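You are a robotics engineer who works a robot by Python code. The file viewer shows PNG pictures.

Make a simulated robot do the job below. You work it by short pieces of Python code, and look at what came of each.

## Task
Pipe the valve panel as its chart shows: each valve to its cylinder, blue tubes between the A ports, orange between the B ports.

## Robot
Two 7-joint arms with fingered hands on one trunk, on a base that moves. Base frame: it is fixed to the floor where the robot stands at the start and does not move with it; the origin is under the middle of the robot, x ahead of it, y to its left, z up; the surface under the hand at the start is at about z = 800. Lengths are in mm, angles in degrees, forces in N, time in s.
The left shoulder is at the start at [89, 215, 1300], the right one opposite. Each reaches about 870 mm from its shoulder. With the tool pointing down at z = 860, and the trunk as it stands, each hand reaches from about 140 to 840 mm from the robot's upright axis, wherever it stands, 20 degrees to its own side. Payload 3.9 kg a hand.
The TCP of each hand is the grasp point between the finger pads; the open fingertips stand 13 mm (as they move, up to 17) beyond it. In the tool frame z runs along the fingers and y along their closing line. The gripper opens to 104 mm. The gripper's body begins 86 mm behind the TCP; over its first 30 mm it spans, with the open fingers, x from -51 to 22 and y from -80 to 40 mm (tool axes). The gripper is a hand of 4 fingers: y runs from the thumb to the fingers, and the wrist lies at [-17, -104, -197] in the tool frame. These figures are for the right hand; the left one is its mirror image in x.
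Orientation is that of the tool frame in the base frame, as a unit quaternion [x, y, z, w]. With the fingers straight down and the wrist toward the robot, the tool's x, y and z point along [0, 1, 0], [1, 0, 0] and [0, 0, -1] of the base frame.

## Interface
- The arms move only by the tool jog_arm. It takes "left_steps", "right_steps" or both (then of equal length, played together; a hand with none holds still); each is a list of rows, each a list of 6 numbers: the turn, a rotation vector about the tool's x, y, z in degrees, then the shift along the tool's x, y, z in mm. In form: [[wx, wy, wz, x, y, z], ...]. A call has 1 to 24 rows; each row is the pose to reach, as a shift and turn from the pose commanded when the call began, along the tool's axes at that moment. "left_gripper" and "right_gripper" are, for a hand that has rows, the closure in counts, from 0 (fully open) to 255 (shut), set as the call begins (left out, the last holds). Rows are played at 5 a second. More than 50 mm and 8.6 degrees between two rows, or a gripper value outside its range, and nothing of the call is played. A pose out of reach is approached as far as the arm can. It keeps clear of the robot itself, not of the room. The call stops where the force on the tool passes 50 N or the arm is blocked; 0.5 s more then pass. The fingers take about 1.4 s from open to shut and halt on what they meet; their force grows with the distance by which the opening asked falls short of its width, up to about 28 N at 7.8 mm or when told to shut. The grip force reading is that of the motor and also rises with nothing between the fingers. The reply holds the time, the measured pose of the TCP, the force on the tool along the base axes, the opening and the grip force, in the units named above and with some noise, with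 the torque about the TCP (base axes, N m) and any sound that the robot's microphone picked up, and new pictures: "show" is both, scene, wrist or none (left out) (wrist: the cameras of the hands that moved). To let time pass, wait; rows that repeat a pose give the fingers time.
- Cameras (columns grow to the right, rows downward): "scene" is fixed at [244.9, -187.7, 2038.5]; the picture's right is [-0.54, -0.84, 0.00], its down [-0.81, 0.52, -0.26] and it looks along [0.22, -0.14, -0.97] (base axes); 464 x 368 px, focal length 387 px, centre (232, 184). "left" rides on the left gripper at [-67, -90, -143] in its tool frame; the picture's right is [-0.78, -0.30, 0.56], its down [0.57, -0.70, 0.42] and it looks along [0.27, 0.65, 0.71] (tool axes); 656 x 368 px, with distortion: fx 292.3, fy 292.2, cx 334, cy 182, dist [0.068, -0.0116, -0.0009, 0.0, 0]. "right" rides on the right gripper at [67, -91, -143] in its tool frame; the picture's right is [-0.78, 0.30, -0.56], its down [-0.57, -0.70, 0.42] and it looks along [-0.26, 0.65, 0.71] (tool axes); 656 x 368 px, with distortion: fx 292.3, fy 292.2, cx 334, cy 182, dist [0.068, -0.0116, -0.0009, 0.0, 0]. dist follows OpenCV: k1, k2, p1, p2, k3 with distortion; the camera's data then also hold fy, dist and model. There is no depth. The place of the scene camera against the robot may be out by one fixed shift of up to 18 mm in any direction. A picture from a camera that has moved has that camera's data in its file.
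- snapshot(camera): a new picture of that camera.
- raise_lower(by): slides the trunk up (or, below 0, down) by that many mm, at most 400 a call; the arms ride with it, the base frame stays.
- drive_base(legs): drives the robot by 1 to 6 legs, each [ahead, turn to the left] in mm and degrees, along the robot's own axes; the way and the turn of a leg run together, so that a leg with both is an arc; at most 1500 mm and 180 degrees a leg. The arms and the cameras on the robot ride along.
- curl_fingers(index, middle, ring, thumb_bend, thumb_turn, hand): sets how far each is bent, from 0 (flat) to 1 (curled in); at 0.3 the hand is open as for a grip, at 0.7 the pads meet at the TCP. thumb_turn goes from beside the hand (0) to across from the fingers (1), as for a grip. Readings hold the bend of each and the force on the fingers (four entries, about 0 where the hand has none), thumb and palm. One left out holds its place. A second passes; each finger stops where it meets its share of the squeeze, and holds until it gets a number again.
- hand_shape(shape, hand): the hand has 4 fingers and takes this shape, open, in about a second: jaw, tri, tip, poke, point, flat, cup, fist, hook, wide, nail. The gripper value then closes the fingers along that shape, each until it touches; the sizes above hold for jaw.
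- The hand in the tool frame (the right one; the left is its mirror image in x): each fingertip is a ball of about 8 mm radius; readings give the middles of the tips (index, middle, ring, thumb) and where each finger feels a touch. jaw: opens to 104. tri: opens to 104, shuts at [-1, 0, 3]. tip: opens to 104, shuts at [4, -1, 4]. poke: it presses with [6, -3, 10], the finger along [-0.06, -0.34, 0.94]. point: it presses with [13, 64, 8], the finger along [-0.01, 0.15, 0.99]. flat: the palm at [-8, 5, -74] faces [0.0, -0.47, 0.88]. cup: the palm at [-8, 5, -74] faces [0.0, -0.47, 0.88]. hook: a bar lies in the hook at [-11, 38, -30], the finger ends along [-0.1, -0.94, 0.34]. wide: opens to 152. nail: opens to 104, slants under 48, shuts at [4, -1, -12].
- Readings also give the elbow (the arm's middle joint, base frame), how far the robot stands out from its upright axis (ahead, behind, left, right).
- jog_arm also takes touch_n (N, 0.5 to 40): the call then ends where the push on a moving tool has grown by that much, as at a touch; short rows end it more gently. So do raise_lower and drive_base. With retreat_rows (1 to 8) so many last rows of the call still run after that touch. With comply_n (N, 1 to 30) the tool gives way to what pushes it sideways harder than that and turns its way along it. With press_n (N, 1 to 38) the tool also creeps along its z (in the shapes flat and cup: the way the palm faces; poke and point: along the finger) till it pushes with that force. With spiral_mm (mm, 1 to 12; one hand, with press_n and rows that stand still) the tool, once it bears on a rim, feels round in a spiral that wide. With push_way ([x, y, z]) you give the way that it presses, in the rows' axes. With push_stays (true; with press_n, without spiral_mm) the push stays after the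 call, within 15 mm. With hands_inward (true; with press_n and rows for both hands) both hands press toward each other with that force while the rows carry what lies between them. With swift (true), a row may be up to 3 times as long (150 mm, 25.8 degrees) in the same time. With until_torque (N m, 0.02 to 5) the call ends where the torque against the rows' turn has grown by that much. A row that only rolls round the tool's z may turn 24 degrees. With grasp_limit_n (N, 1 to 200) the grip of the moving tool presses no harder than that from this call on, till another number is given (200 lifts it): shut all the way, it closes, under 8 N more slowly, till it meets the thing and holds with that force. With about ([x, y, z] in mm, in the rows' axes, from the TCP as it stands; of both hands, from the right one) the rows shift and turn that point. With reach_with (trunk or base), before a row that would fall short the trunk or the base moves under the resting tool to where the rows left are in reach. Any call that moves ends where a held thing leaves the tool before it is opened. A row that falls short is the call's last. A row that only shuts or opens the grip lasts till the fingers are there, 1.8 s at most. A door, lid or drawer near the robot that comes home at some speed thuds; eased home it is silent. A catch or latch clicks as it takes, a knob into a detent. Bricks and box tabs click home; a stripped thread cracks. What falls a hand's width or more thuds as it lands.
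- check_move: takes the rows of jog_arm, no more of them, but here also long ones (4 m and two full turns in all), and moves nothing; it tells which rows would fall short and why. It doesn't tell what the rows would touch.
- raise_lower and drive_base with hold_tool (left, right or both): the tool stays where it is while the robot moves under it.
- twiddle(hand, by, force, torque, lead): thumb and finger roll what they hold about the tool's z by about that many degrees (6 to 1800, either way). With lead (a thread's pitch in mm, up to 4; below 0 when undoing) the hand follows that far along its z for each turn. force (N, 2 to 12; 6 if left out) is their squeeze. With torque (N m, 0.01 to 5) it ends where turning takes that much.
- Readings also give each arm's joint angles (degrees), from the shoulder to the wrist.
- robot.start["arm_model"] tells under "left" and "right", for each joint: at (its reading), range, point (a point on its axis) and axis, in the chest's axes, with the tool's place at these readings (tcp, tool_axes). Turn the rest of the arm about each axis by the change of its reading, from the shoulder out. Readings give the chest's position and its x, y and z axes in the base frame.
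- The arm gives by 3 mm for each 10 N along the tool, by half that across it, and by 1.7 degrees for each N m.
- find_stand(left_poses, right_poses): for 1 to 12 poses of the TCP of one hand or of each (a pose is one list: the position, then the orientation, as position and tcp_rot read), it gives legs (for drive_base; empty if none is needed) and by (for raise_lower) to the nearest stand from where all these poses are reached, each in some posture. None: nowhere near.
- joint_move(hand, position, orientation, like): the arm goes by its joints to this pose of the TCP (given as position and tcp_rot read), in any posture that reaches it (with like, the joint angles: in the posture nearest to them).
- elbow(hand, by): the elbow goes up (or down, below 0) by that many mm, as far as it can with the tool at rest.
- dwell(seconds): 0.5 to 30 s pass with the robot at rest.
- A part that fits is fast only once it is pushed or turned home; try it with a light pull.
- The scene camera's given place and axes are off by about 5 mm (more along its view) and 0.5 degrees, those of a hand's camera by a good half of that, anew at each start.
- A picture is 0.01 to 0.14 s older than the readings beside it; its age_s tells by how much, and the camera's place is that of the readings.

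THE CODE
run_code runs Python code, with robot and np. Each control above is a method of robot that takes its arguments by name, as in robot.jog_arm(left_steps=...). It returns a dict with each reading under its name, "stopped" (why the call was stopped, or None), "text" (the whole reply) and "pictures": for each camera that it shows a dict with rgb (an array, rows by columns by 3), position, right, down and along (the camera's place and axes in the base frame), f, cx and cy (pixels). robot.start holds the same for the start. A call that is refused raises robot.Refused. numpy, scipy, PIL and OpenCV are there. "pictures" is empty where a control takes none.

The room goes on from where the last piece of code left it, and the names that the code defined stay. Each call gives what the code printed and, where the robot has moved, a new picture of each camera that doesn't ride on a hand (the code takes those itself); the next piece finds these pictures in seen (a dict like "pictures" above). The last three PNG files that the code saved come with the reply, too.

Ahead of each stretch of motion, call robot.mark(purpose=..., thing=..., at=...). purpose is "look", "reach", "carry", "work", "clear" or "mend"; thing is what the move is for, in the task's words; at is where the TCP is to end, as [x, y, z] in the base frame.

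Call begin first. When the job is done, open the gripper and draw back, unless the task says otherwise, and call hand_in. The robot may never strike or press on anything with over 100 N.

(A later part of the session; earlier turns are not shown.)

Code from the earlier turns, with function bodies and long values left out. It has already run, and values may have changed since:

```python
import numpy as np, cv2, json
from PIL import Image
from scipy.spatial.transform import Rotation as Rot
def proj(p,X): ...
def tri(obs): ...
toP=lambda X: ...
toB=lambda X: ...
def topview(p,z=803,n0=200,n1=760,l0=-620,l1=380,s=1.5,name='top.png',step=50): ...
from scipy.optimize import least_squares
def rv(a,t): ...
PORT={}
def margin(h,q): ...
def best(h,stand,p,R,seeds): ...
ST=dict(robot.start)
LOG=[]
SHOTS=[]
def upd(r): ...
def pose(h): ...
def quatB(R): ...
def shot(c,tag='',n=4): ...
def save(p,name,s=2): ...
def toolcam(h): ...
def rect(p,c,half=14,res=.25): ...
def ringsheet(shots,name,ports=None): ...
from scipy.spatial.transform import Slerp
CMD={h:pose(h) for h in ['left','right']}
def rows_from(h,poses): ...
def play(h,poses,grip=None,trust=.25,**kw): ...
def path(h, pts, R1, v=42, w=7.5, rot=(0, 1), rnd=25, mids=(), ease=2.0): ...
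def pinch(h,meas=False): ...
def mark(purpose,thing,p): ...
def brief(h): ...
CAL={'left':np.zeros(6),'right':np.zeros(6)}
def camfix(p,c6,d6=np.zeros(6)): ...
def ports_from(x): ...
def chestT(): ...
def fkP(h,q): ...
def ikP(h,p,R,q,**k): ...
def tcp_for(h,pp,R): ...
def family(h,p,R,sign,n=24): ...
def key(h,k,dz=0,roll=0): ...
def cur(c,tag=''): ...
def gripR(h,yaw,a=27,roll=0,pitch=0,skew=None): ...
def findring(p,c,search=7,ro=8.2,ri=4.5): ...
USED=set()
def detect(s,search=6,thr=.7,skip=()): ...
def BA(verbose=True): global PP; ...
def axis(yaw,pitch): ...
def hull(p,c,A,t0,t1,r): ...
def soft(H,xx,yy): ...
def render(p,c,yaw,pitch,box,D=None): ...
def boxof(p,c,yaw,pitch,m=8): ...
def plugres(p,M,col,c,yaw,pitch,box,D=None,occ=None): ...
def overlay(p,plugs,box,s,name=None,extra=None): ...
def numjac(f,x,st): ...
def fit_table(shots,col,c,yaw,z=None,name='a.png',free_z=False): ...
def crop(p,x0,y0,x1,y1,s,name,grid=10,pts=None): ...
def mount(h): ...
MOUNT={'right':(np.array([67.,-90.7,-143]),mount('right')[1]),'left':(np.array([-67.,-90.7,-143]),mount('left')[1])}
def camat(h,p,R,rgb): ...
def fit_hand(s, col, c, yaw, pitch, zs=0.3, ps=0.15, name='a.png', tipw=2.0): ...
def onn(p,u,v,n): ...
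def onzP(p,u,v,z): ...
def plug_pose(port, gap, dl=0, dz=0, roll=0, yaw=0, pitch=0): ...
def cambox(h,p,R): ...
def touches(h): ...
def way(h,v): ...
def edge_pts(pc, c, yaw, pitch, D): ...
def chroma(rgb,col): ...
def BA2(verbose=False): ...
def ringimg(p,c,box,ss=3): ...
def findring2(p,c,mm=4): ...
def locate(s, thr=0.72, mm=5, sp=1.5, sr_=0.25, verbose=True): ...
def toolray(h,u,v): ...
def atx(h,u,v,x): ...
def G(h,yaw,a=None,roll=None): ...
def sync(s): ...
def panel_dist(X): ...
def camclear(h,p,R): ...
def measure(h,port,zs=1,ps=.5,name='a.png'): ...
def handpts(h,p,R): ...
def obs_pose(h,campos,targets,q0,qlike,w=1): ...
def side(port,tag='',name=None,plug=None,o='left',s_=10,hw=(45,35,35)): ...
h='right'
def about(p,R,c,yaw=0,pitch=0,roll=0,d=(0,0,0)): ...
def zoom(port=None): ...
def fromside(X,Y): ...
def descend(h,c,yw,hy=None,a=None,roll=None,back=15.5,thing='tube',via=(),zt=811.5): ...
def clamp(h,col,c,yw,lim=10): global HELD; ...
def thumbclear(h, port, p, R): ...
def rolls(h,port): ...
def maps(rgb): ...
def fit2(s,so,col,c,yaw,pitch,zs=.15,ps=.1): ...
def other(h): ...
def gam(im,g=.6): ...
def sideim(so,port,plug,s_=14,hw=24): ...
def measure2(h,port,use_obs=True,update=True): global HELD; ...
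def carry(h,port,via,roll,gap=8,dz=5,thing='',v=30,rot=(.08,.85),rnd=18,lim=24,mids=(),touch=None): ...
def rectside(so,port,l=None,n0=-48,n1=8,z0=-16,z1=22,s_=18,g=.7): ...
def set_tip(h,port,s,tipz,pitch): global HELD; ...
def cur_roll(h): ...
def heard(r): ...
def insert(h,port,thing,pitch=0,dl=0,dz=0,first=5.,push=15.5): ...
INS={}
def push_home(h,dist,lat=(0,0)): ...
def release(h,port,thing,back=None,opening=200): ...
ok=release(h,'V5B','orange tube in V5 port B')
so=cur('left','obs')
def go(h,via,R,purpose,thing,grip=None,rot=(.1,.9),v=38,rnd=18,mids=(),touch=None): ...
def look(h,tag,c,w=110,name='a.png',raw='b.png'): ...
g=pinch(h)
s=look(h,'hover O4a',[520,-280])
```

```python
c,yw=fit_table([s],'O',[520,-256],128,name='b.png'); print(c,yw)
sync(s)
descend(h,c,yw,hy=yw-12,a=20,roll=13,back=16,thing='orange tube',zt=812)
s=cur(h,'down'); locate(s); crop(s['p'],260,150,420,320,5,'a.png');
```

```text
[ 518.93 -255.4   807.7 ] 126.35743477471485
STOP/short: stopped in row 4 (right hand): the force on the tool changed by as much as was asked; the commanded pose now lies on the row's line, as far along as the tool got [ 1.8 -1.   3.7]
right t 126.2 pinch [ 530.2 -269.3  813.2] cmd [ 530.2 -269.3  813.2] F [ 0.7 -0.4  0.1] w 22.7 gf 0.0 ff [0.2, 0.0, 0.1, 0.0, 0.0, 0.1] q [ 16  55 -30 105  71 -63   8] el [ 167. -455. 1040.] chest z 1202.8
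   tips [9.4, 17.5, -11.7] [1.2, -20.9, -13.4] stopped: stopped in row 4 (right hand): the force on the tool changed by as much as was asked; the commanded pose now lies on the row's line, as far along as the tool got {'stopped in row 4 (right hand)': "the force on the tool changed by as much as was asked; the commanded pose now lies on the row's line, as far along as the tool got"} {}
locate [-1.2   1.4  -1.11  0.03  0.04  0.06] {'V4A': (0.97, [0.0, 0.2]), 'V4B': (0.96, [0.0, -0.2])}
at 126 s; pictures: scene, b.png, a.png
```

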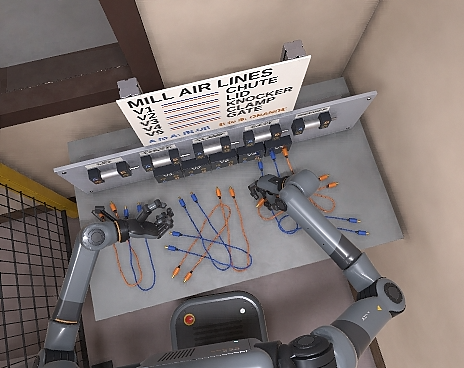

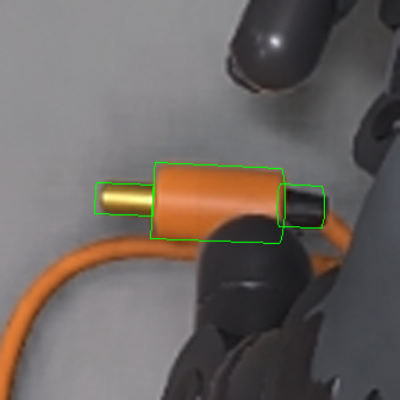

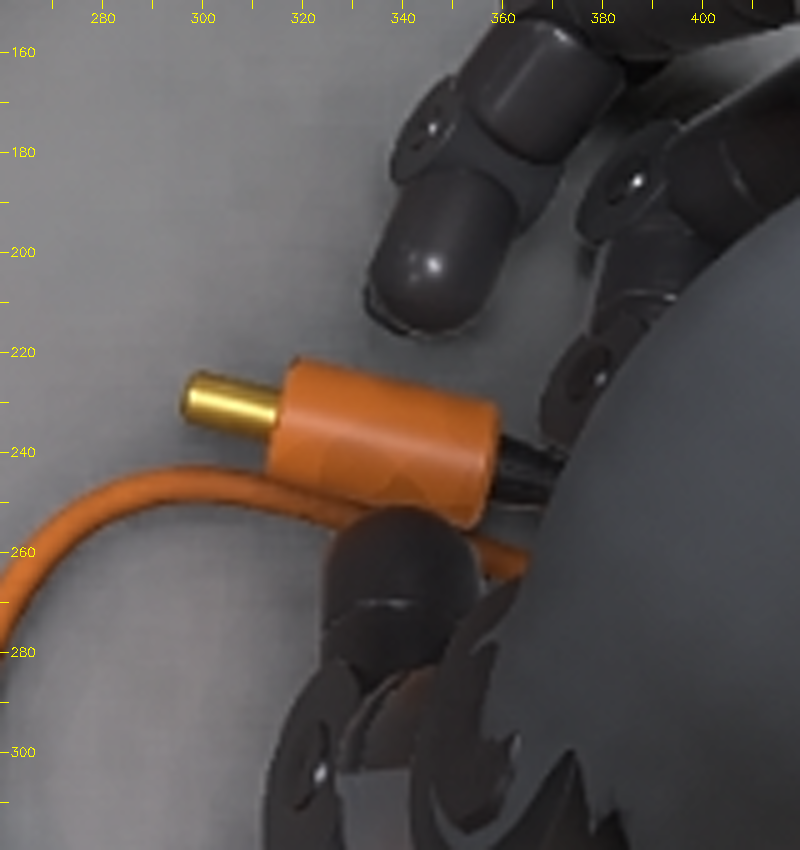

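```python
HC0=np.array([17.,-7,-4.5]); HD0=np.array([.89,-.25,.37])
s=clamp(h,'O',None,None); rolls(h,'GATEB')
```

```text
right t 128.1 pinch [ 530.1 -269.8  812. ] cmd [ 530.1 -269.8  812. ] F [0.2 1.  2.7] w 7.6 gf 10.3 ff [10.6, 0.0, 0.0, 0.1, 9.1, 0.0] q [ 15  55 -30 105  71 -62   8] el [ 163. -457. 1040.] chest z 1202.8
   tips [8.2, 8.0, -12.6] [-1.4, -13.9, -14.1] stopped: None {} {'right_touch': [[6.0, 2.9, -9.6], None, None, [1.0, -9.2, -9.0]]}
locate [-1.56  1.57 -2.02  0.03  0.09  0.06] {'V4A': (0.97, [0.0, 0.1]), 'V4B': (0.96, [0.1, -0.2])}
held: pinch z 810.0 c [14.91 -6.92 -5.81] d [ 0.88 -0.27  0.39] pinch in plug axes [-13.4   -1.93   2.31]
-20 cam 9 knuckles 99.0 | -15 cam 9 knuckles 99.0 | -10 cam 9 knuckles 99.0 | -5 cam 9 knuckles 99.0 | 0 cam 9 knuckles 99.0 | 5 cam 9 knuckles 99.0 | 10 cam 9 knuckles 99.0 | 15 cam 9 knuckles 99.0 | 20 cam 9 knuckles 99.0 | 25 cam 9 knuckles 96.5 | 30 cam 9 knuckles 92.2 | 35 cam 9 knuckles 88.0 |
at 128 s; pictures: scene, a.png
```

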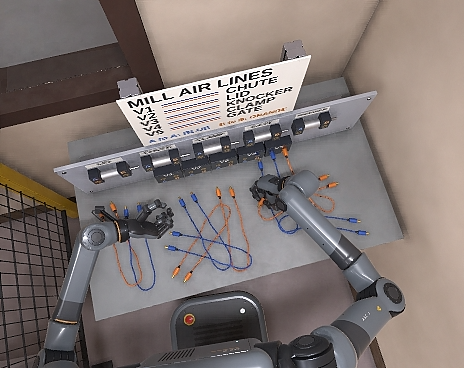

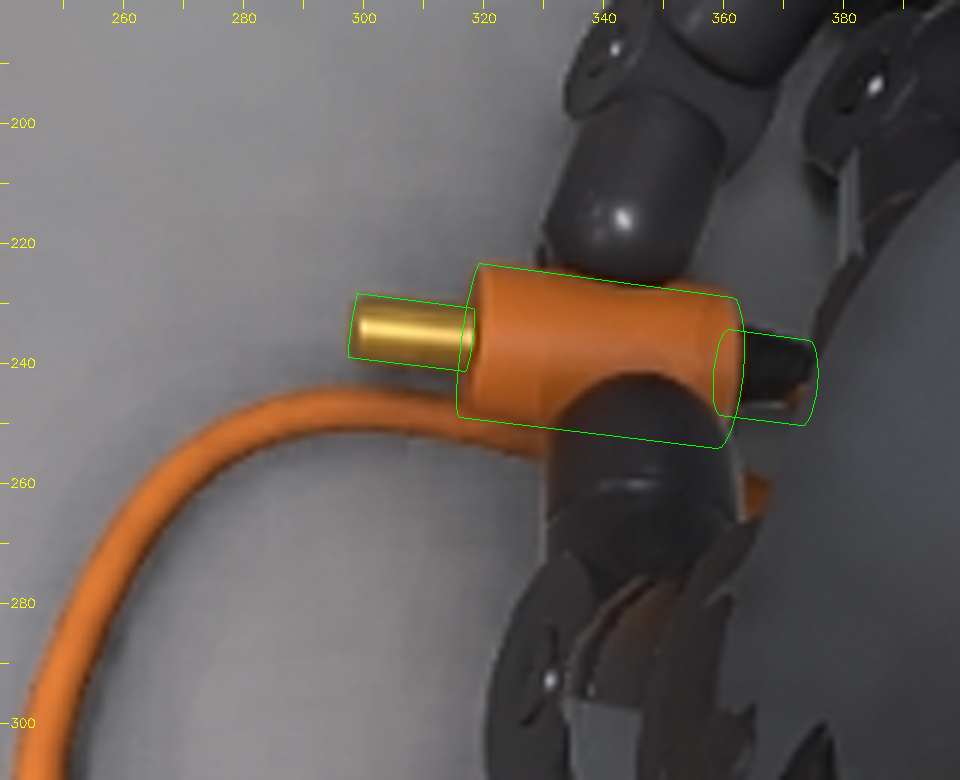

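```python
g_=lambda c,t:[x for x in SHOTS if x['cam']==c and x['tag']==t][0]
pcs={(c,t):camfix(g_(c,t)['p'],CAL[c],g_(c,t).get('d',np.zeros(6))) for c in('left','right') for t in('start','turned')}
for ob in([('right','start',411,147),('left','start',1094,363),('left','turned',709,575)],[('right','start',521,279),('left','turned',855,470)],[('right','start',604,168),('left','turned',773,391)]):
    X,e=tri([(pcs[c,t],u/2-.25,v/2-.25) for c,t,u,v in ob]); print(toP(X),e)
r=carry(h,'GATEB',[[530,-300,900],[560,-340,975]],0,dz=0,thing='orange tube to GATE port B')
if r and not r['stopped']:
    s,cn,yn,pn=measure2(h,'GATEB'); so=SHOTS[-1]; Image.fromarray(rectside(so,'GATEB',l=cn[1],z0=-16,z1=16)).save('b.png')
```

```text
[ 703.83  -55.98 1123.21] [0.7, 1.1, 0.5]
[ 703.45 -183.87 1120.52] [0.2, 0.2]
[ 701.57 -186.21 1256.9 ] [0.8, 0.8]
24 rows every row is in reach cam clear 31
right t 133.4 pinch [ 635.7 -345.   978.1] cmd [ 633.8 -342.1  979.5] F [ 0.  -0.1  0.3] w 3.9 gf 10.6 ff [12.4, 0.0, 0.0, 0.0, 11.1, 0.1] q [  41   49  -39  104   35 -113  148] el [ 275. -424. 1075.] chest z 1201.5
   tips [8.1, 7.7, -10.9] [-2.0, -13.1, -13.5] stopped: None {} {'right_touch': [[3.6, 2.8, -6.4], None, None, [-0.9, -8.2, -9.5]]}
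locate [0. 0. 0. 0. 0. 0.] {}
obs [-0.64 -1.1   0.76  0.24 -0.04 -0.26] 9
slip [ 0.08  0.53 -0.46] 3.0 -0.4 | yaw 3.0 pitch -0.4 tip-port [-7.93  1.1  -0.54]
at 133 s; pictures: scene, a.png, b.png
```

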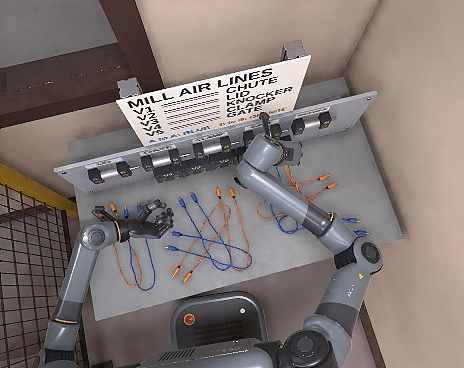

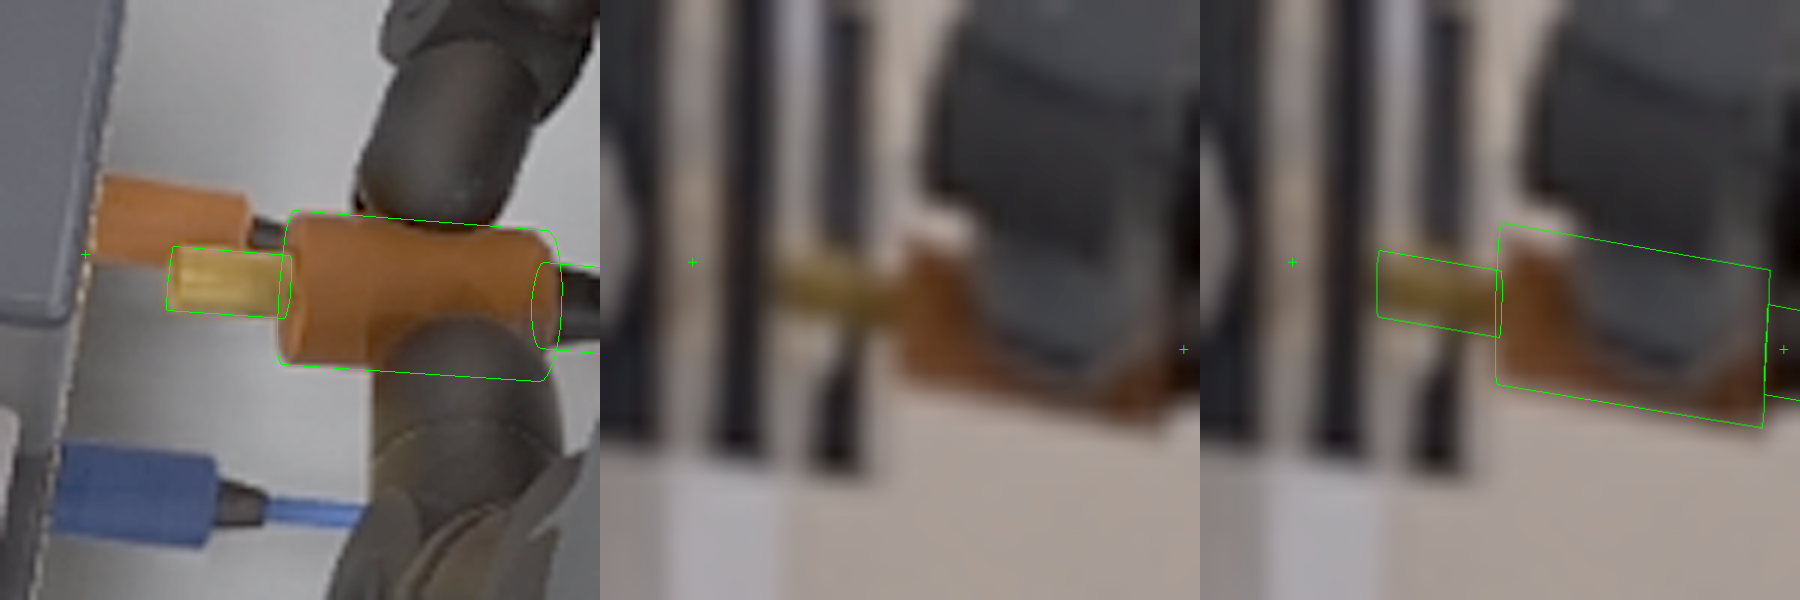

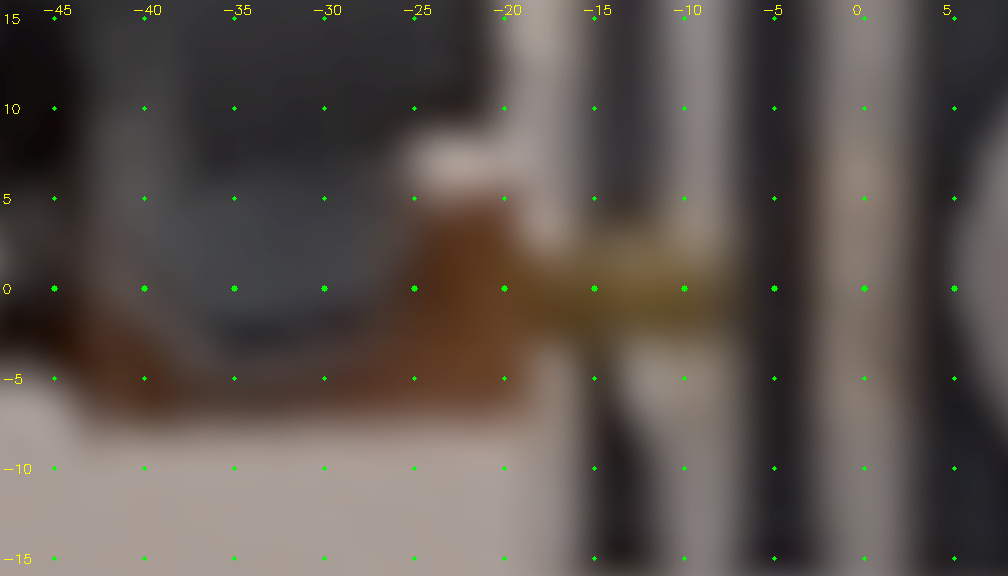

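```python
s=[t for t in SHOTS if t['tag']=='at GATEB'][-1]
i=[k for k,t in enumerate(SHOTS) if t['tag']=='at V5B'][-1]; sr,sl_=SHOTS[i],SHOTS[i+1]
cb=cambox('right',*sr['true']); q=proj(sl_['pk'],toB(cb)); print(cb.max(0),q.min(0),q.max(0))
x0=int(q[:,0].mean())-40
Image.fromarray(gam(crop(sl_['p'],x0,290,x0+80,368,9,None,pts=q))).save('b.png')
def blockpts(k,w=13,zt=1015):
    c=PORT[k]; return [[c[0],c[1]+w,zt],[c[0],c[1]-w,zt],[696,c[1]+w,zt],[696,c[1]-w,zt]]
Image.fromarray(gam(crop(s['p'],100,60,420,368,4,None,pts=proj(s['pk'],toB(blockpts('GATEB')+blockpts('KNOCKERA')+[PORT['V5A']-[24.5,0,0],PORT['V5B']-[24.5,0,0]]))))).save('a.png')
sab=[t for t in SHOTS if t['tag']=='above'][-1]
for nm,u,v in [('front top left',345,357),('front top right',444,238),('front bottom left',421,487)]: print(nm,onn(sab['pk'],u/2-.25,v/2-.25,PORT['GATEB'][0])-PORT['GATEB'])
```

```text
[ 661.33 -354.45 1062.96] [407.55 338.26] [425.88 364.44]
front top left [ 0.   13.73 37.93]
front top right [  0.   -11.65  37.38]
front bottom left [  0.    14.19 -14.13]
at 133 s; pictures: b.png, a.png
```

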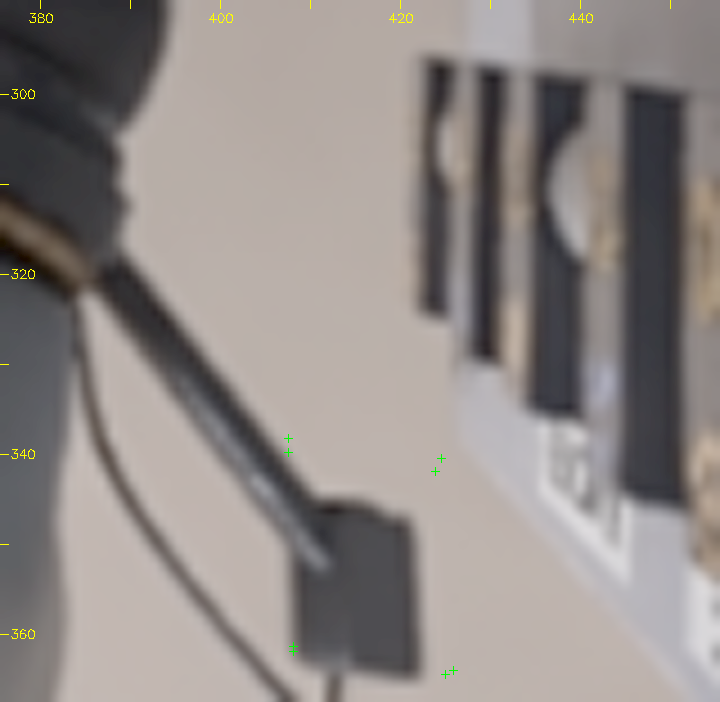

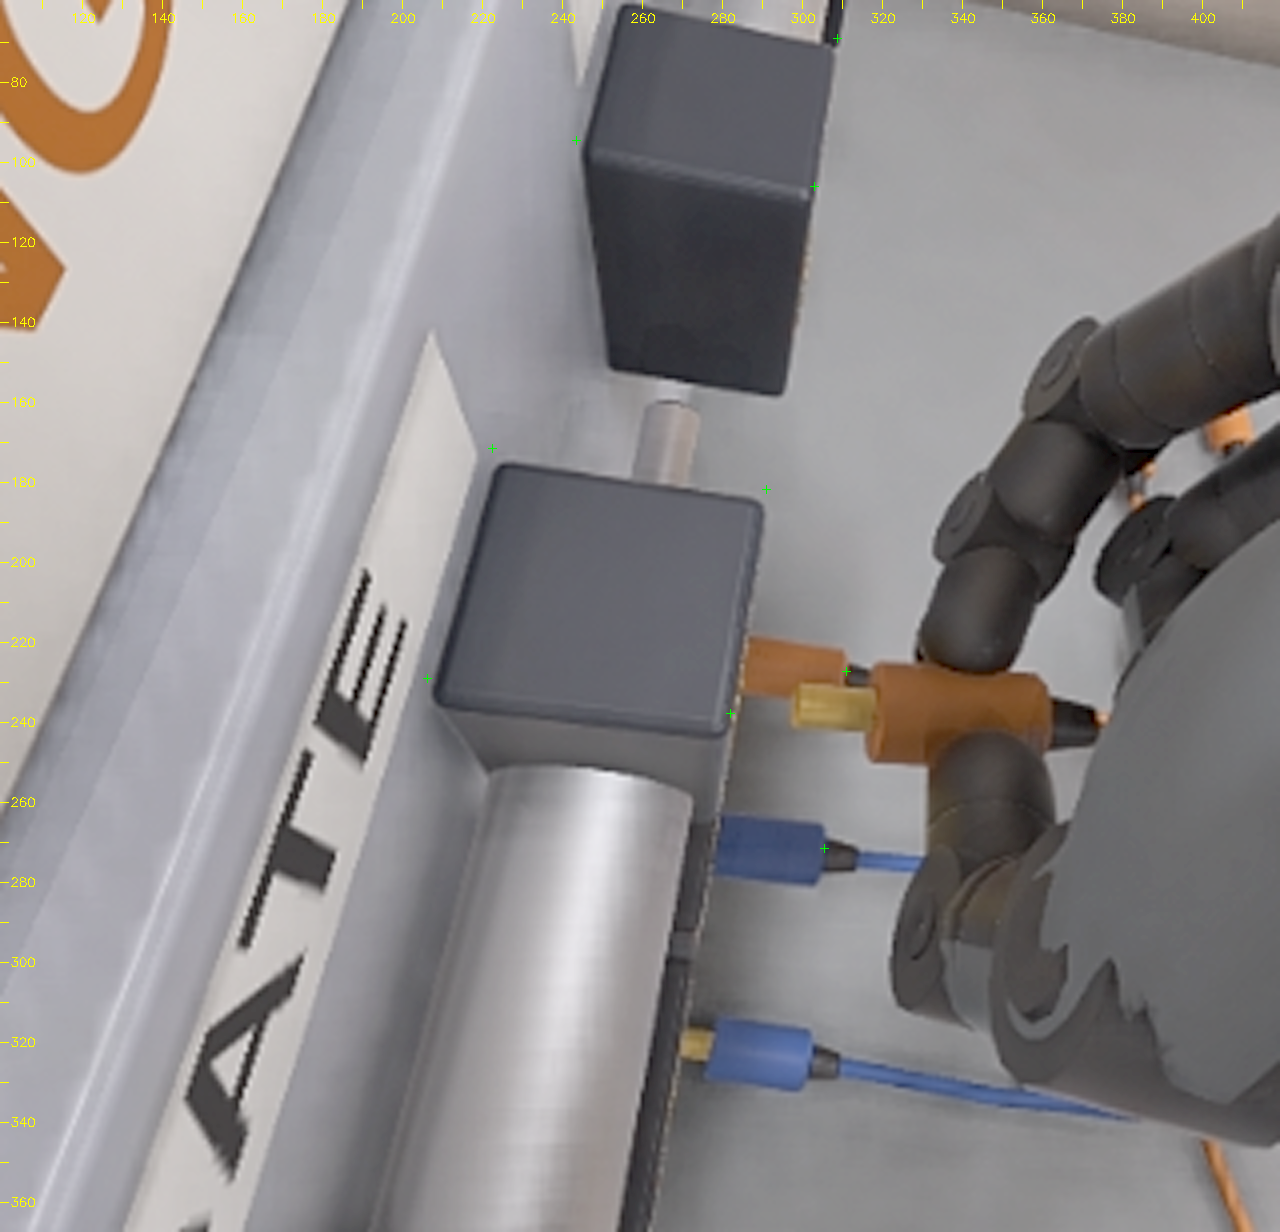

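```python
def panel_dist(X):
    X=np.atleast_2d(X); ds=[np.where(X[:,2]<1052,696-X[:,0],np.minimum(702.5-X[:,0],np.hypot(np.maximum(696-X[:,0],0),X[:,2]-1052)))]
    def bx(lo,hi):
        q=np.maximum(np.array(lo)-X,X-np.array(hi)); return np.linalg.norm(np.maximum(q,0),axis=1)+np.minimum(q.max(1),0)
    for k,c in PORT.items():
        if k[0]!='V':
            ds.append(bx([c[0],c[1]-14,962],[720,c[1]+14,1016]))
            if k[-1]=='A': ds.append(np.where((X[:,1]<c[1])&(X[:,1]>c[1]-80),np.hypot(X[:,0]-682,X[:,2]-989)-15,99))
        elif k[-1]=='A': ds.append(bx([c[0],c[1]-65,820],[720,c[1]+23,897]))
    return np.min(ds,0)
def camclear(h,p,R):
    t,M=MOUNT[h]; g=np.array([[a,b,c] for a in np.linspace(-10,10,3) for b in np.linspace(-11,11,3) for c in np.linspace(-28,-3,3)])
    return panel_dist(p+(t+g@M.T)@R.T).min()
def shift_true(s,d):
    s['true']=(s['true'][0]+np.array(d,float),s['true'][1]); s['pk']=camat(s['cam'],*s['true'],s['p']['rgb'])
shift_true(s,[-.4,-1.8,0])
set_tip(h,'GATEB',s,-.2,2)
def insert(h,port,thing,pitch=0,yaw=0,dl=0,dz=0,first=3.4,push=21,roll=None,minclear=1):
    ro=cur_roll(h) if roll is None else roll; P_=lambda gap:plug_pose(port,gap,dl=dl,dz=dz,roll=ro,pitch=pitch,yaw=yaw)
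    pe,R1=P_(0); fwd=np.array([1,0,0.]); cc=camclear(h,pe+13.5*fwd,R1); print('cam clear at end',round(cc,1),'knuckles',round(thumbclear(h,port,pe+12*fwd,R1),1))
    ck=robot.check_move(**{h+'_steps':rows_from(h,[(pe,R1),(pe+push*fwd,R1)])})['text'].split('\n')[0]
    if cc<minclear or 'every row' not in ck: print(ck); return None
    mark('work',thing,pe+11*fwd); INS.update(pe=pe,R=R1)
    p0,R0=CMD[h]; p1=pe-3.5*fwd; sl=Slerp([0,1],Rot.from_matrix([R0,R1])); n=max(2,int(np.ceil(np.linalg.norm(p1-p0)/5)))
    ps=[]
    for f in np.arange(1,n+1)/n:
        g=min(1,f*1.25); q=p0+(p1-p0)*g; q[0]=p0[0]+(p1[0]-p0[0])*f; ps.append((q,sl(g).as_matrix()))
    ps+=[(pe+fwd*x,R1) for x in np.r_[-1.6,np.arange(0,first+.1,1.7)]]
    r=play(h,ps,touch_n=4,trust=0)
    if r['stopped']: brief(h); print('stopped at depth',(CMD[h][0]-pe).round(1)); return False
    F=toP(ST[h+'_ft_force']); print('F at',first,F.round(1))
    if F[0]<-2.6: brief(h); return False
    r=play(h,[(pe+fwd*x,R1) for x in np.r_[np.arange(first+2.4,push,2.4),push,push]],touch_n=22,trust=0); brief(h)
    print('HEARD',heard(r),'depth',(pose(h)[0]-pe).round(1)); return heard(r)
ok=insert(h,'GATEB','orange tube into GATE port B',pitch=2,yaw=1)
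zoom('GATEB');
```

```text
tip-port [-8.4  -0.54 -0.2 ] yaw 4.3 pitch 2.0 pinch in plug axes [-13.5  -1.3   3.4] d [ 0.86 -0.35  0.36]
cam clear at end -0.0 knuckles 99
every row is in reach
at 133 s; pictures: scene, a.png
```

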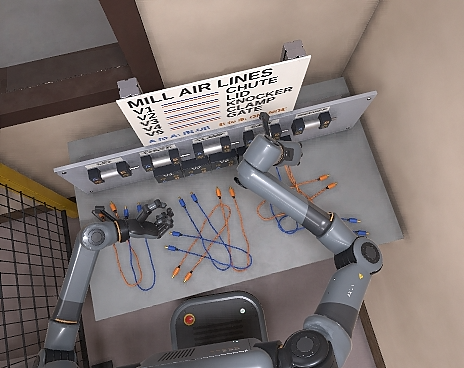

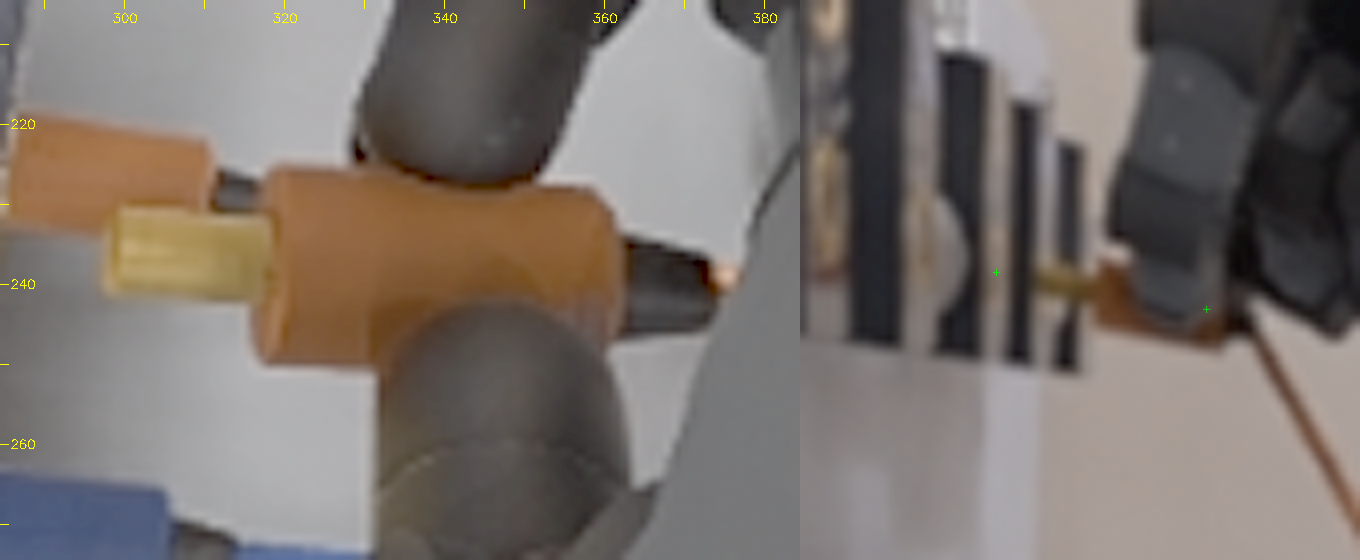

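```python
ok=insert(h,'GATEB','orange tube into GATE port B',pitch=3.2,yaw=2.8,dz=.2)
zoom('GATEB');
```

```text
cam clear at end 5.4 knuckles 99
F at 3.4 [-2.2  0.2  0.1]
right t 137.1 pinch [ 655.5 -342.8  978.4] cmd [ 662.7 -342.7  979.4] F [-19.9  -0.2  -2.2] w 3.3 gf 24.4 ff [21.2, 0.0, 0.1, 0.0, 23.8, 0.1] q [  44   46  -40   97   34 -111  148] el [ 291. -408. 1078.] chest z 1201.0
   tips [8.1, 7.7, -10.9] [-5.8, -10.1, -14.7] stopped: None {} {'right_touch': [[4.3, 3.2, -6.5], None, None, [-3.4, -5.8, -9.5]]}
HEARD None depth [13.7 -0.1 -1. ]
at 137 s; pictures: scene, a.png
```

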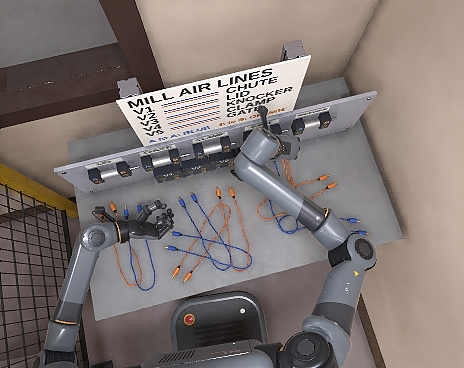

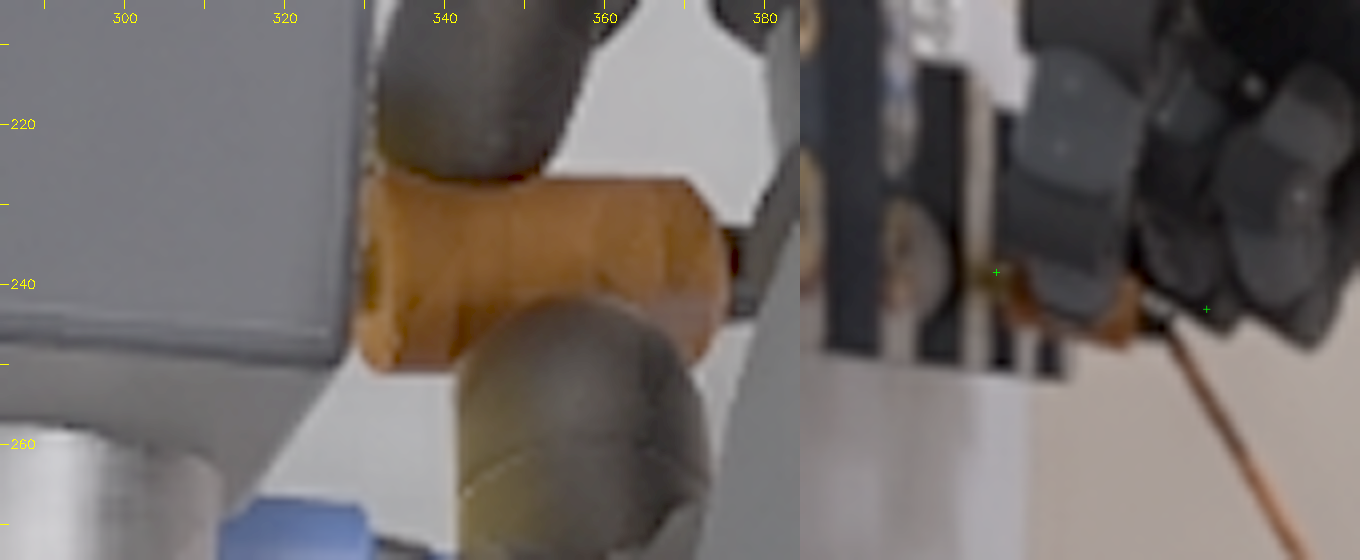

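```python
import inspect
s=cur('right','jam'); so=cur('left','jam obs'); sc=cur('scene','jam')
Image.fromarray(np.vstack([cv2.resize(gam(s['p']['rgb']),None,fx=1.6,fy=1.6,interpolation=cv2.INTER_CUBIC),cv2.resize(gam(so['p']['rgb'])[::-1,::-1],None,fx=1.6,fy=1.6,interpolation=cv2.INTER_CUBIC)])).save('b.png')
x=locate(so,thr=.75,verbose=False); print(x,len(so['rings']))
im=rectside(so,'GATEB')
im2=gam(crop(s['p'],270,190,370,290,7,None))
im2=cv2.resize(im2,(im.shape[0],im.shape[0]))
Image.fromarray(np.hstack([im,im2])).save('a.png')
Image.fromarray(cv2.resize(sc['p']['rgb'],None,fx=2.5,fy=2.5,interpolation=cv2.INTER_CUBIC)).save('c.png')
brief('right')
```

```text
[-3.5 -1.5  2.4  0.1 -0.3 -0.3] 9
right t 137.1 pinch [ 655.5 -342.8  978.4] cmd [ 662.7 -342.7  979.4] F [-19.9  -0.2  -2.2] w 3.3 gf 24.4 ff [21.2, 0.0, 0.1, 0.0, 23.8, 0.1] q [  44   46  -40   97   34 -111  148] el [ 291. -408. 1078.] chest z 1201.0
   tips [8.1, 7.7, -10.9] [-5.8, -10.1, -14.7] stopped: None {} {'right_touch': [[4.3, 3.2, -6.5], None, None, [-3.4, -5.8, -9.5]]}
at 137 s; pictures: b.png, a.png, c.png
```

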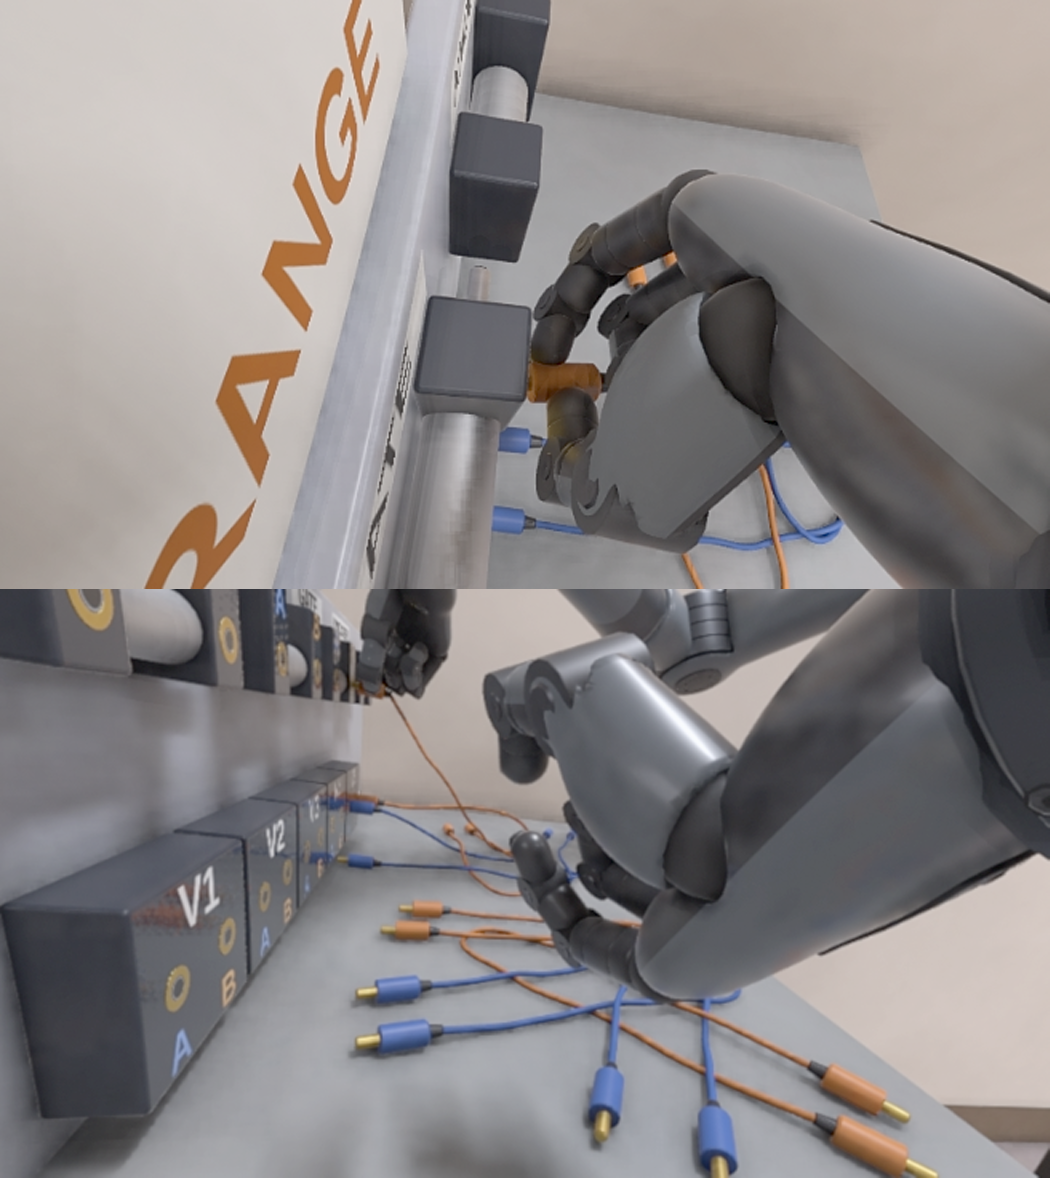

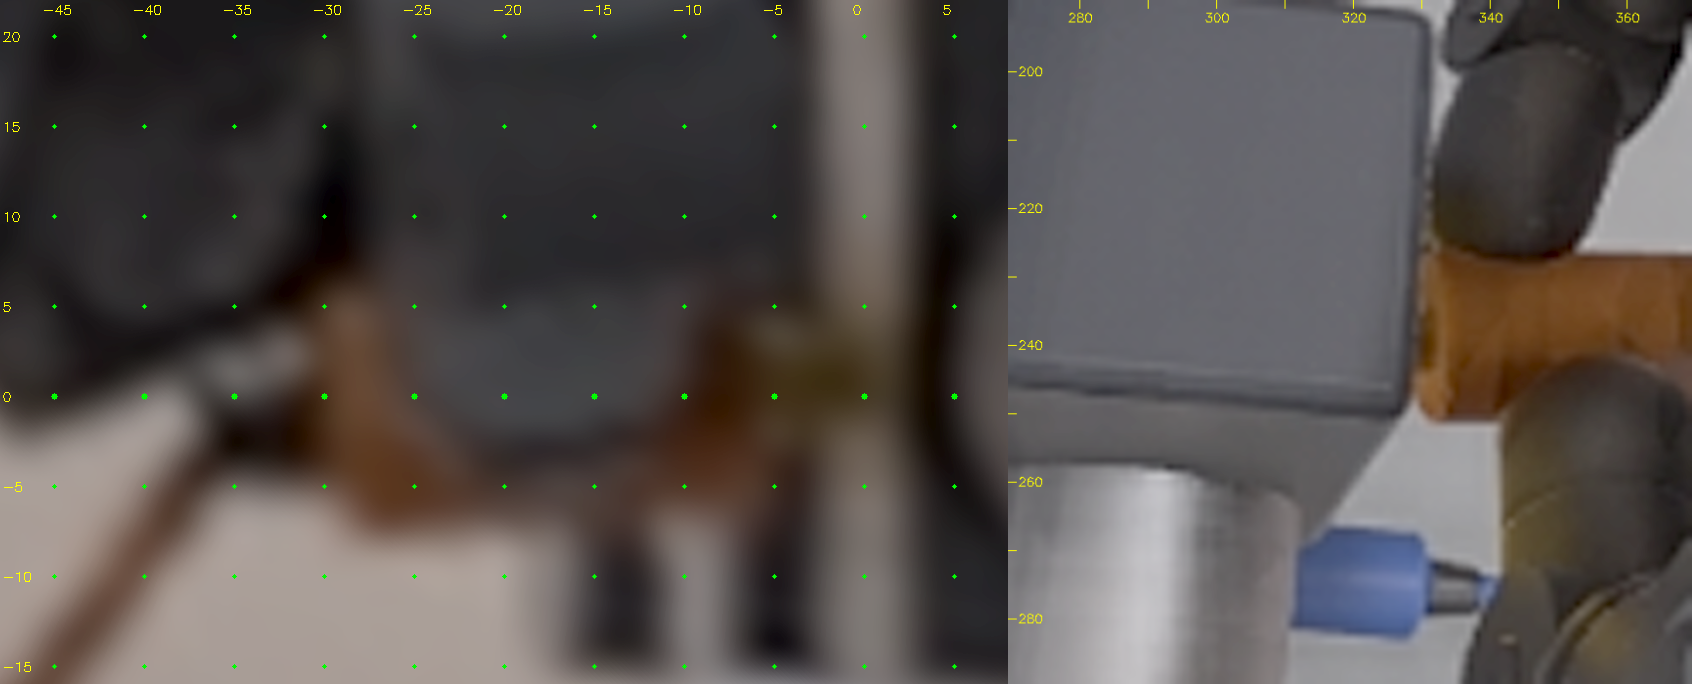

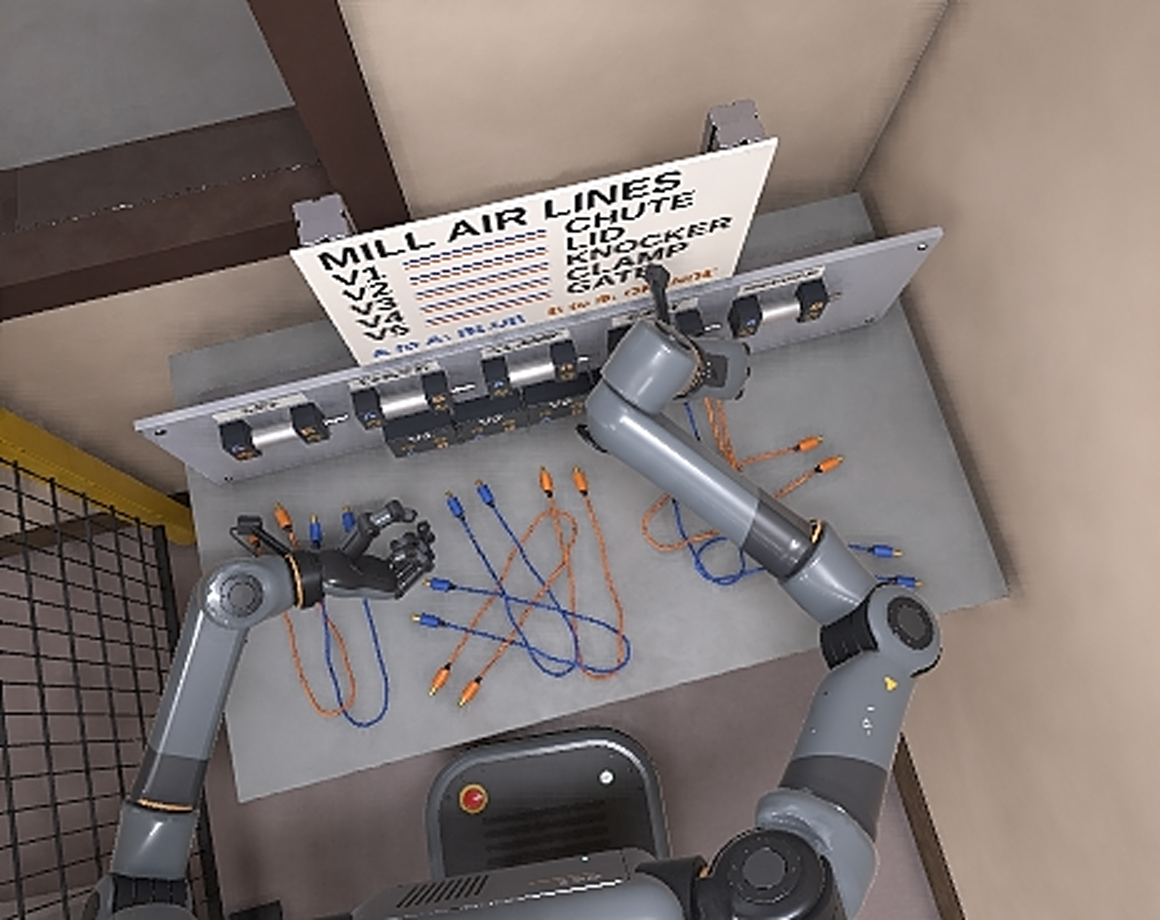

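```python
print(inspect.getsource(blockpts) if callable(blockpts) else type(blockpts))
pm,Rm=pose('right'); print(pm,CMD['right'][0])
s['cmd']=(pm,Rm); x=locate(s); 
print(s['true'][0])
c=PORT['GATEB']
# block corners (top face) overlay
def blk(port):
    c=PORT[port]; return np.array([[c[0],c[1]+13,1015],[c[0],c[1]-13,1015],[696,c[1]+13,1015],[696,c[1]-13,1015],[c[0],c[1]+13,962],[c[0],c[1]-13,962]])
pts=np.vstack([blk('GATEB'),blk('KNOCKERA'),PORT['V5A']-[24.5,0,0],PORT['V5A']-[32.5,0,0]])
im=gam(crop(s['p'],240,60,400,340,4,None,pts=proj(s['pk'],toB(pts))))
Image.fromarray(im).save('a.png')
print(sab['true'][0] if 'true' in sab else None, sab['pos'], sab['tag'])
```

```text
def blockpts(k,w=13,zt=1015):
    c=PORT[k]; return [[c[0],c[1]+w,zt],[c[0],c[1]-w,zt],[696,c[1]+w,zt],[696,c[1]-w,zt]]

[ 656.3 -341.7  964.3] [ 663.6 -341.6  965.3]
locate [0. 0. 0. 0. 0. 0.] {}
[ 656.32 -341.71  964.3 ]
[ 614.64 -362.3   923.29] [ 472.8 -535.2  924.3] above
at 137 s; pictures: a.png
```

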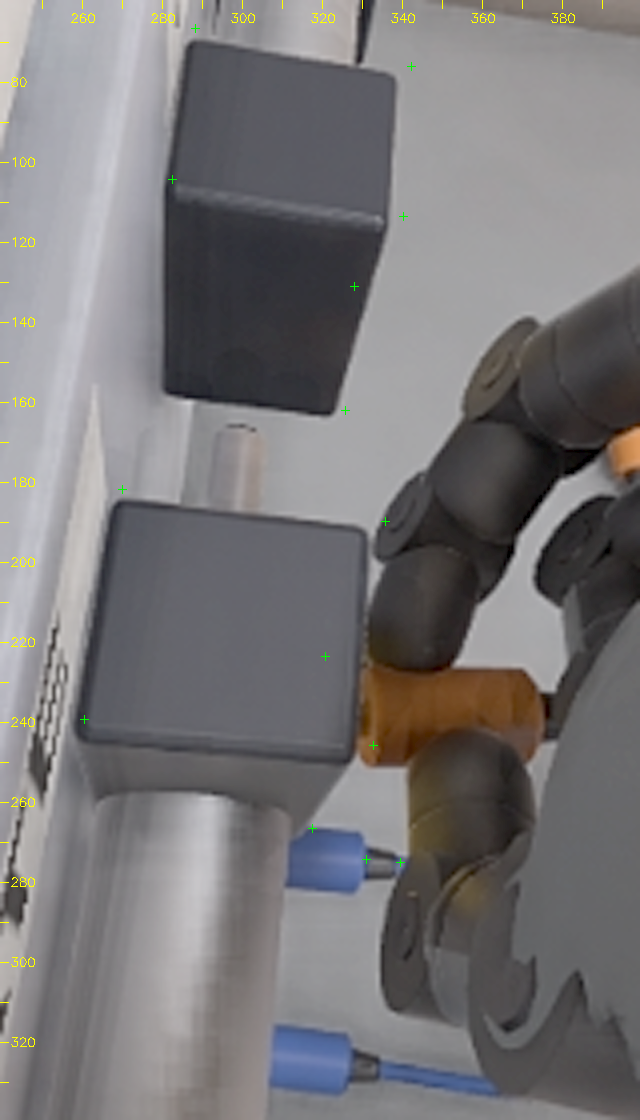

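```python
# refine with block corners
def fitblocks(s,obs,dn=1.7):
    p0,R0=s['true']; X=toB(np.array([o[0] for o in obs],float)); O=np.array([o[1] for o in obs],float)
    cam=lambda x:camat(s['cam'],p0+x[:3],Rot.from_rotvec(np.radians(x[3:])).as_matrix()@R0,s['p']['rgb'])
    f=lambda x:np.r_[((proj(cam(x),X)-O)/.7).ravel(),x[:3]/2,x[3:]/.4]
    so_=least_squares(f,np.zeros(6)); x=so_.x; print(x.round(2),(proj(cam(x),X)-O).round(1).tolist())
    s['pk']=cam(x); s['true']=(p0+x[:3],Rot.from_rotvec(np.radians(x[3:])).as_matrix()@R0)
gb=PORT['GATEB']; ka=PORT['KNOCKERA']
fitblocks(s,[([gb[0]+1.7,gb[1]-13,1015],(331.5,191.3)),([gb[0]+1.7,gb[1]+13,1015],(328.2,248)),([696,gb[1]-13,1015],(267.5,184.5)),([696,gb[1]+13,1015],(258,242.5)),
  ([ka[0]+1.7,ka[1]-13,1015],(338.5,78)),([ka[0]+1.7,ka[1]+13,1015],(336,115)),([ka[0]+1.7,ka[1]+13,962],(323,163)),(PORT['V5A']-[25,0,0],(329,275))])
pt,Rt=s['true']; T=np.array(ST['right_fingertips']); print('index',pt+Rt@T[0],'thumb',pt+Rt@T[3])
tc=LOG[-1].get('right_touch'); print([ (pt+Rt@np.array(t)).round(1) for t in tc if t is not None])
from itertools import product
# rear rim & edges read by eye
print('rear top', onzP(s['pk'],374.5,238,977+0), 'edges', onzP(s['pk'],335,226.5,977.5),onzP(s['pk'],370,227,975.5),onzP(s['pk'],335,251,977.5))
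c0=gb+[-5.5,0,0]
for p0 in(0,5):
    c,y,pi=fit2(s,so,'O',c0,3,p0); print(c-gb,y,pi)
im=gam(overlay(s['pk'],[(c,y,pi)],[300,200,400,280],8,None,extra=proj(s['pk'],toB(gb))))
Image.fromarray(im).save('a.png')
```

```text
[-0.88 -1.14  0.27  0.1   0.38  0.05] [[-0.6, 0.5], [-0.9, 0.4], [1.0, -0.3], [0.7, -0.3], [-0.0, -0.8], [0.1, -0.1], [-1.0, 0.2], [0.9, 0.4]]
index [ 655.91 -353.98  975.51] thumb [ 647.51 -332.85  978.32]
[array([ 655.7, -348. ,  971.2]), array([ 650.4, -337.2,  973.4])]
rear top [ 635.38 -344.44  977.  ] edges [ 658.82 -348.59  977.5 ] [ 637.6  -351.16  975.5 ] [ 658.1  -334.78  977.5 ]
[-5.55 -1.86  0.48] 2.0734678419304386 -0.8639345332092954
[-5.82 -2.05  0.25] 2.4267540103169107 3.653301969381225
at 137 s; pictures: a.png
```

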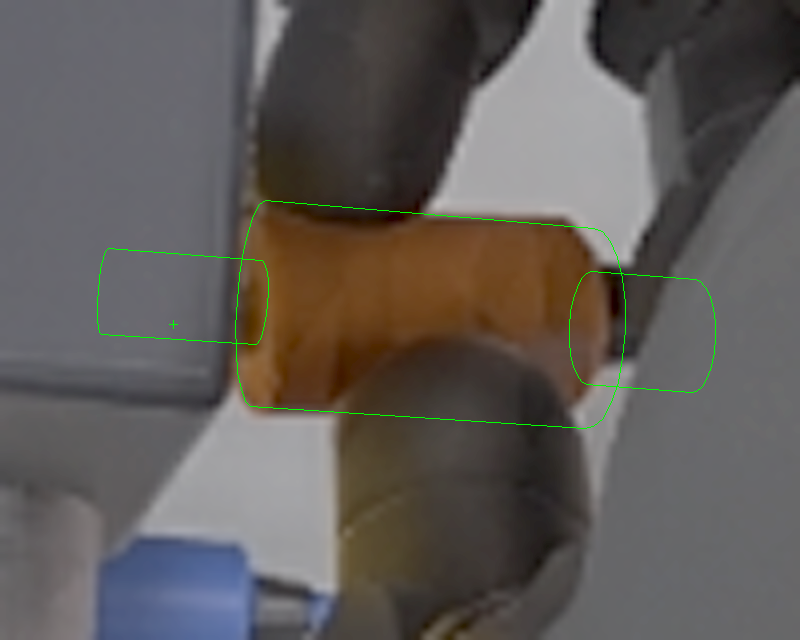

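```python
h='right'
pt,Rt=s['true']; print('cam',toP(s['pk']['position']))
def camclear2(h,p,R):
    t,M=MOUNT[h]; g=np.array([[a,b,c] for a in np.linspace(-10,10,3) for b in np.linspace(-11,11,3) for c in np.linspace(-28,-3,3)])
    X=p+(t+g@M.T)@R.T
    def bx(lo,hi):
        q=np.maximum(np.array(lo)-X,X-np.array(hi)); return np.linalg.norm(np.maximum(q,0),axis=1)+np.minimum(q.max(1),0)
    return min(bx([702.5,-392,1060],[730,36,1310]).min(),bx([696,-600,800],[730,300,1052]).min())
c1=np.array([661.2,-341.5,977.5]); A1=axis(6.6,4)
for ro in (0,20,30,35,40,45,50,55):
    Q=Rot.from_euler('x',ro,degrees=True).as_matrix()@axis(6.0,3.5).T
    R=Q@Rt; p=gb+[-5.3,0,0]+Q@(pt-c1); pe=p+[6.5,0,0]
    sol=ikP(h,pe,R,np.array(ST['right_joint angles']))
    cam=pe+R@MOUNT[h][0]
    print(ro,'cam',cam.round(),'clear %.1f'%camclear2(h,pe,R),'q',np.round(sol[0]).astype(int) if isinstance(sol,tuple) else sol, sol[1:] if isinstance(sol,tuple) else '')
# chart's right edge from the scene / own camera
print([onn(s['pk'],u,v,703).round() for u,v in [(253,20),(253,0),(250,40)]])
Image.fromarray(gam(crop(s['p'],180,0,360,200,5,None))).save('a.png')
```

```text
cam [ 685.27 -299.1  1136.73]
0 cam [ 704. -298. 1136.] clear -13.2 q [  51   46  -46   91   42 -114  154] (np.float64(0.21206379621076282),)
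20 cam [ 704. -355. 1141.] clear -13.2 q [  44   43  -28   90   49 -112  148] (np.float64(0.0009961416305609247),)
30 cam [ 704. -383. 1136.] clear -13.2 q [  43   43  -22   88   56 -110  145] (np.float64(0.011398393653768083),)
35 cam [ 704. -397. 1132.] clear -6.5 q [  42   43  -19   87   59 -109  144] (np.float64(0.0001991134839875515),)
40 cam [ 704. -410. 1126.] clear 7.0 q [  41   42  -17   85   62 -108  143] (np.float64(0.0006021936218085313),)
45 cam [ 704. -423. 1119.] clear 20.1 q [  41   42  -14   84   66 -108  141] (np.float64(0.0016070855621467062),)
50 cam [ 704. -435. 1112.] clear 32.6 q [  40   41  -12   82   69 -107  140] (np.float64(0.004674164226856032),)
55 cam [ 704. -446. 1103.] clear 44.5 q [  40   41   -9   79   72 -107  139] (np.float64(0.020891642579945528),)
[array([ 703., -381., 1072.]), array([ 703., -383., 1077.]), array([ 703., -374., 1071.])]
at 137 s; pictures: a.png
```

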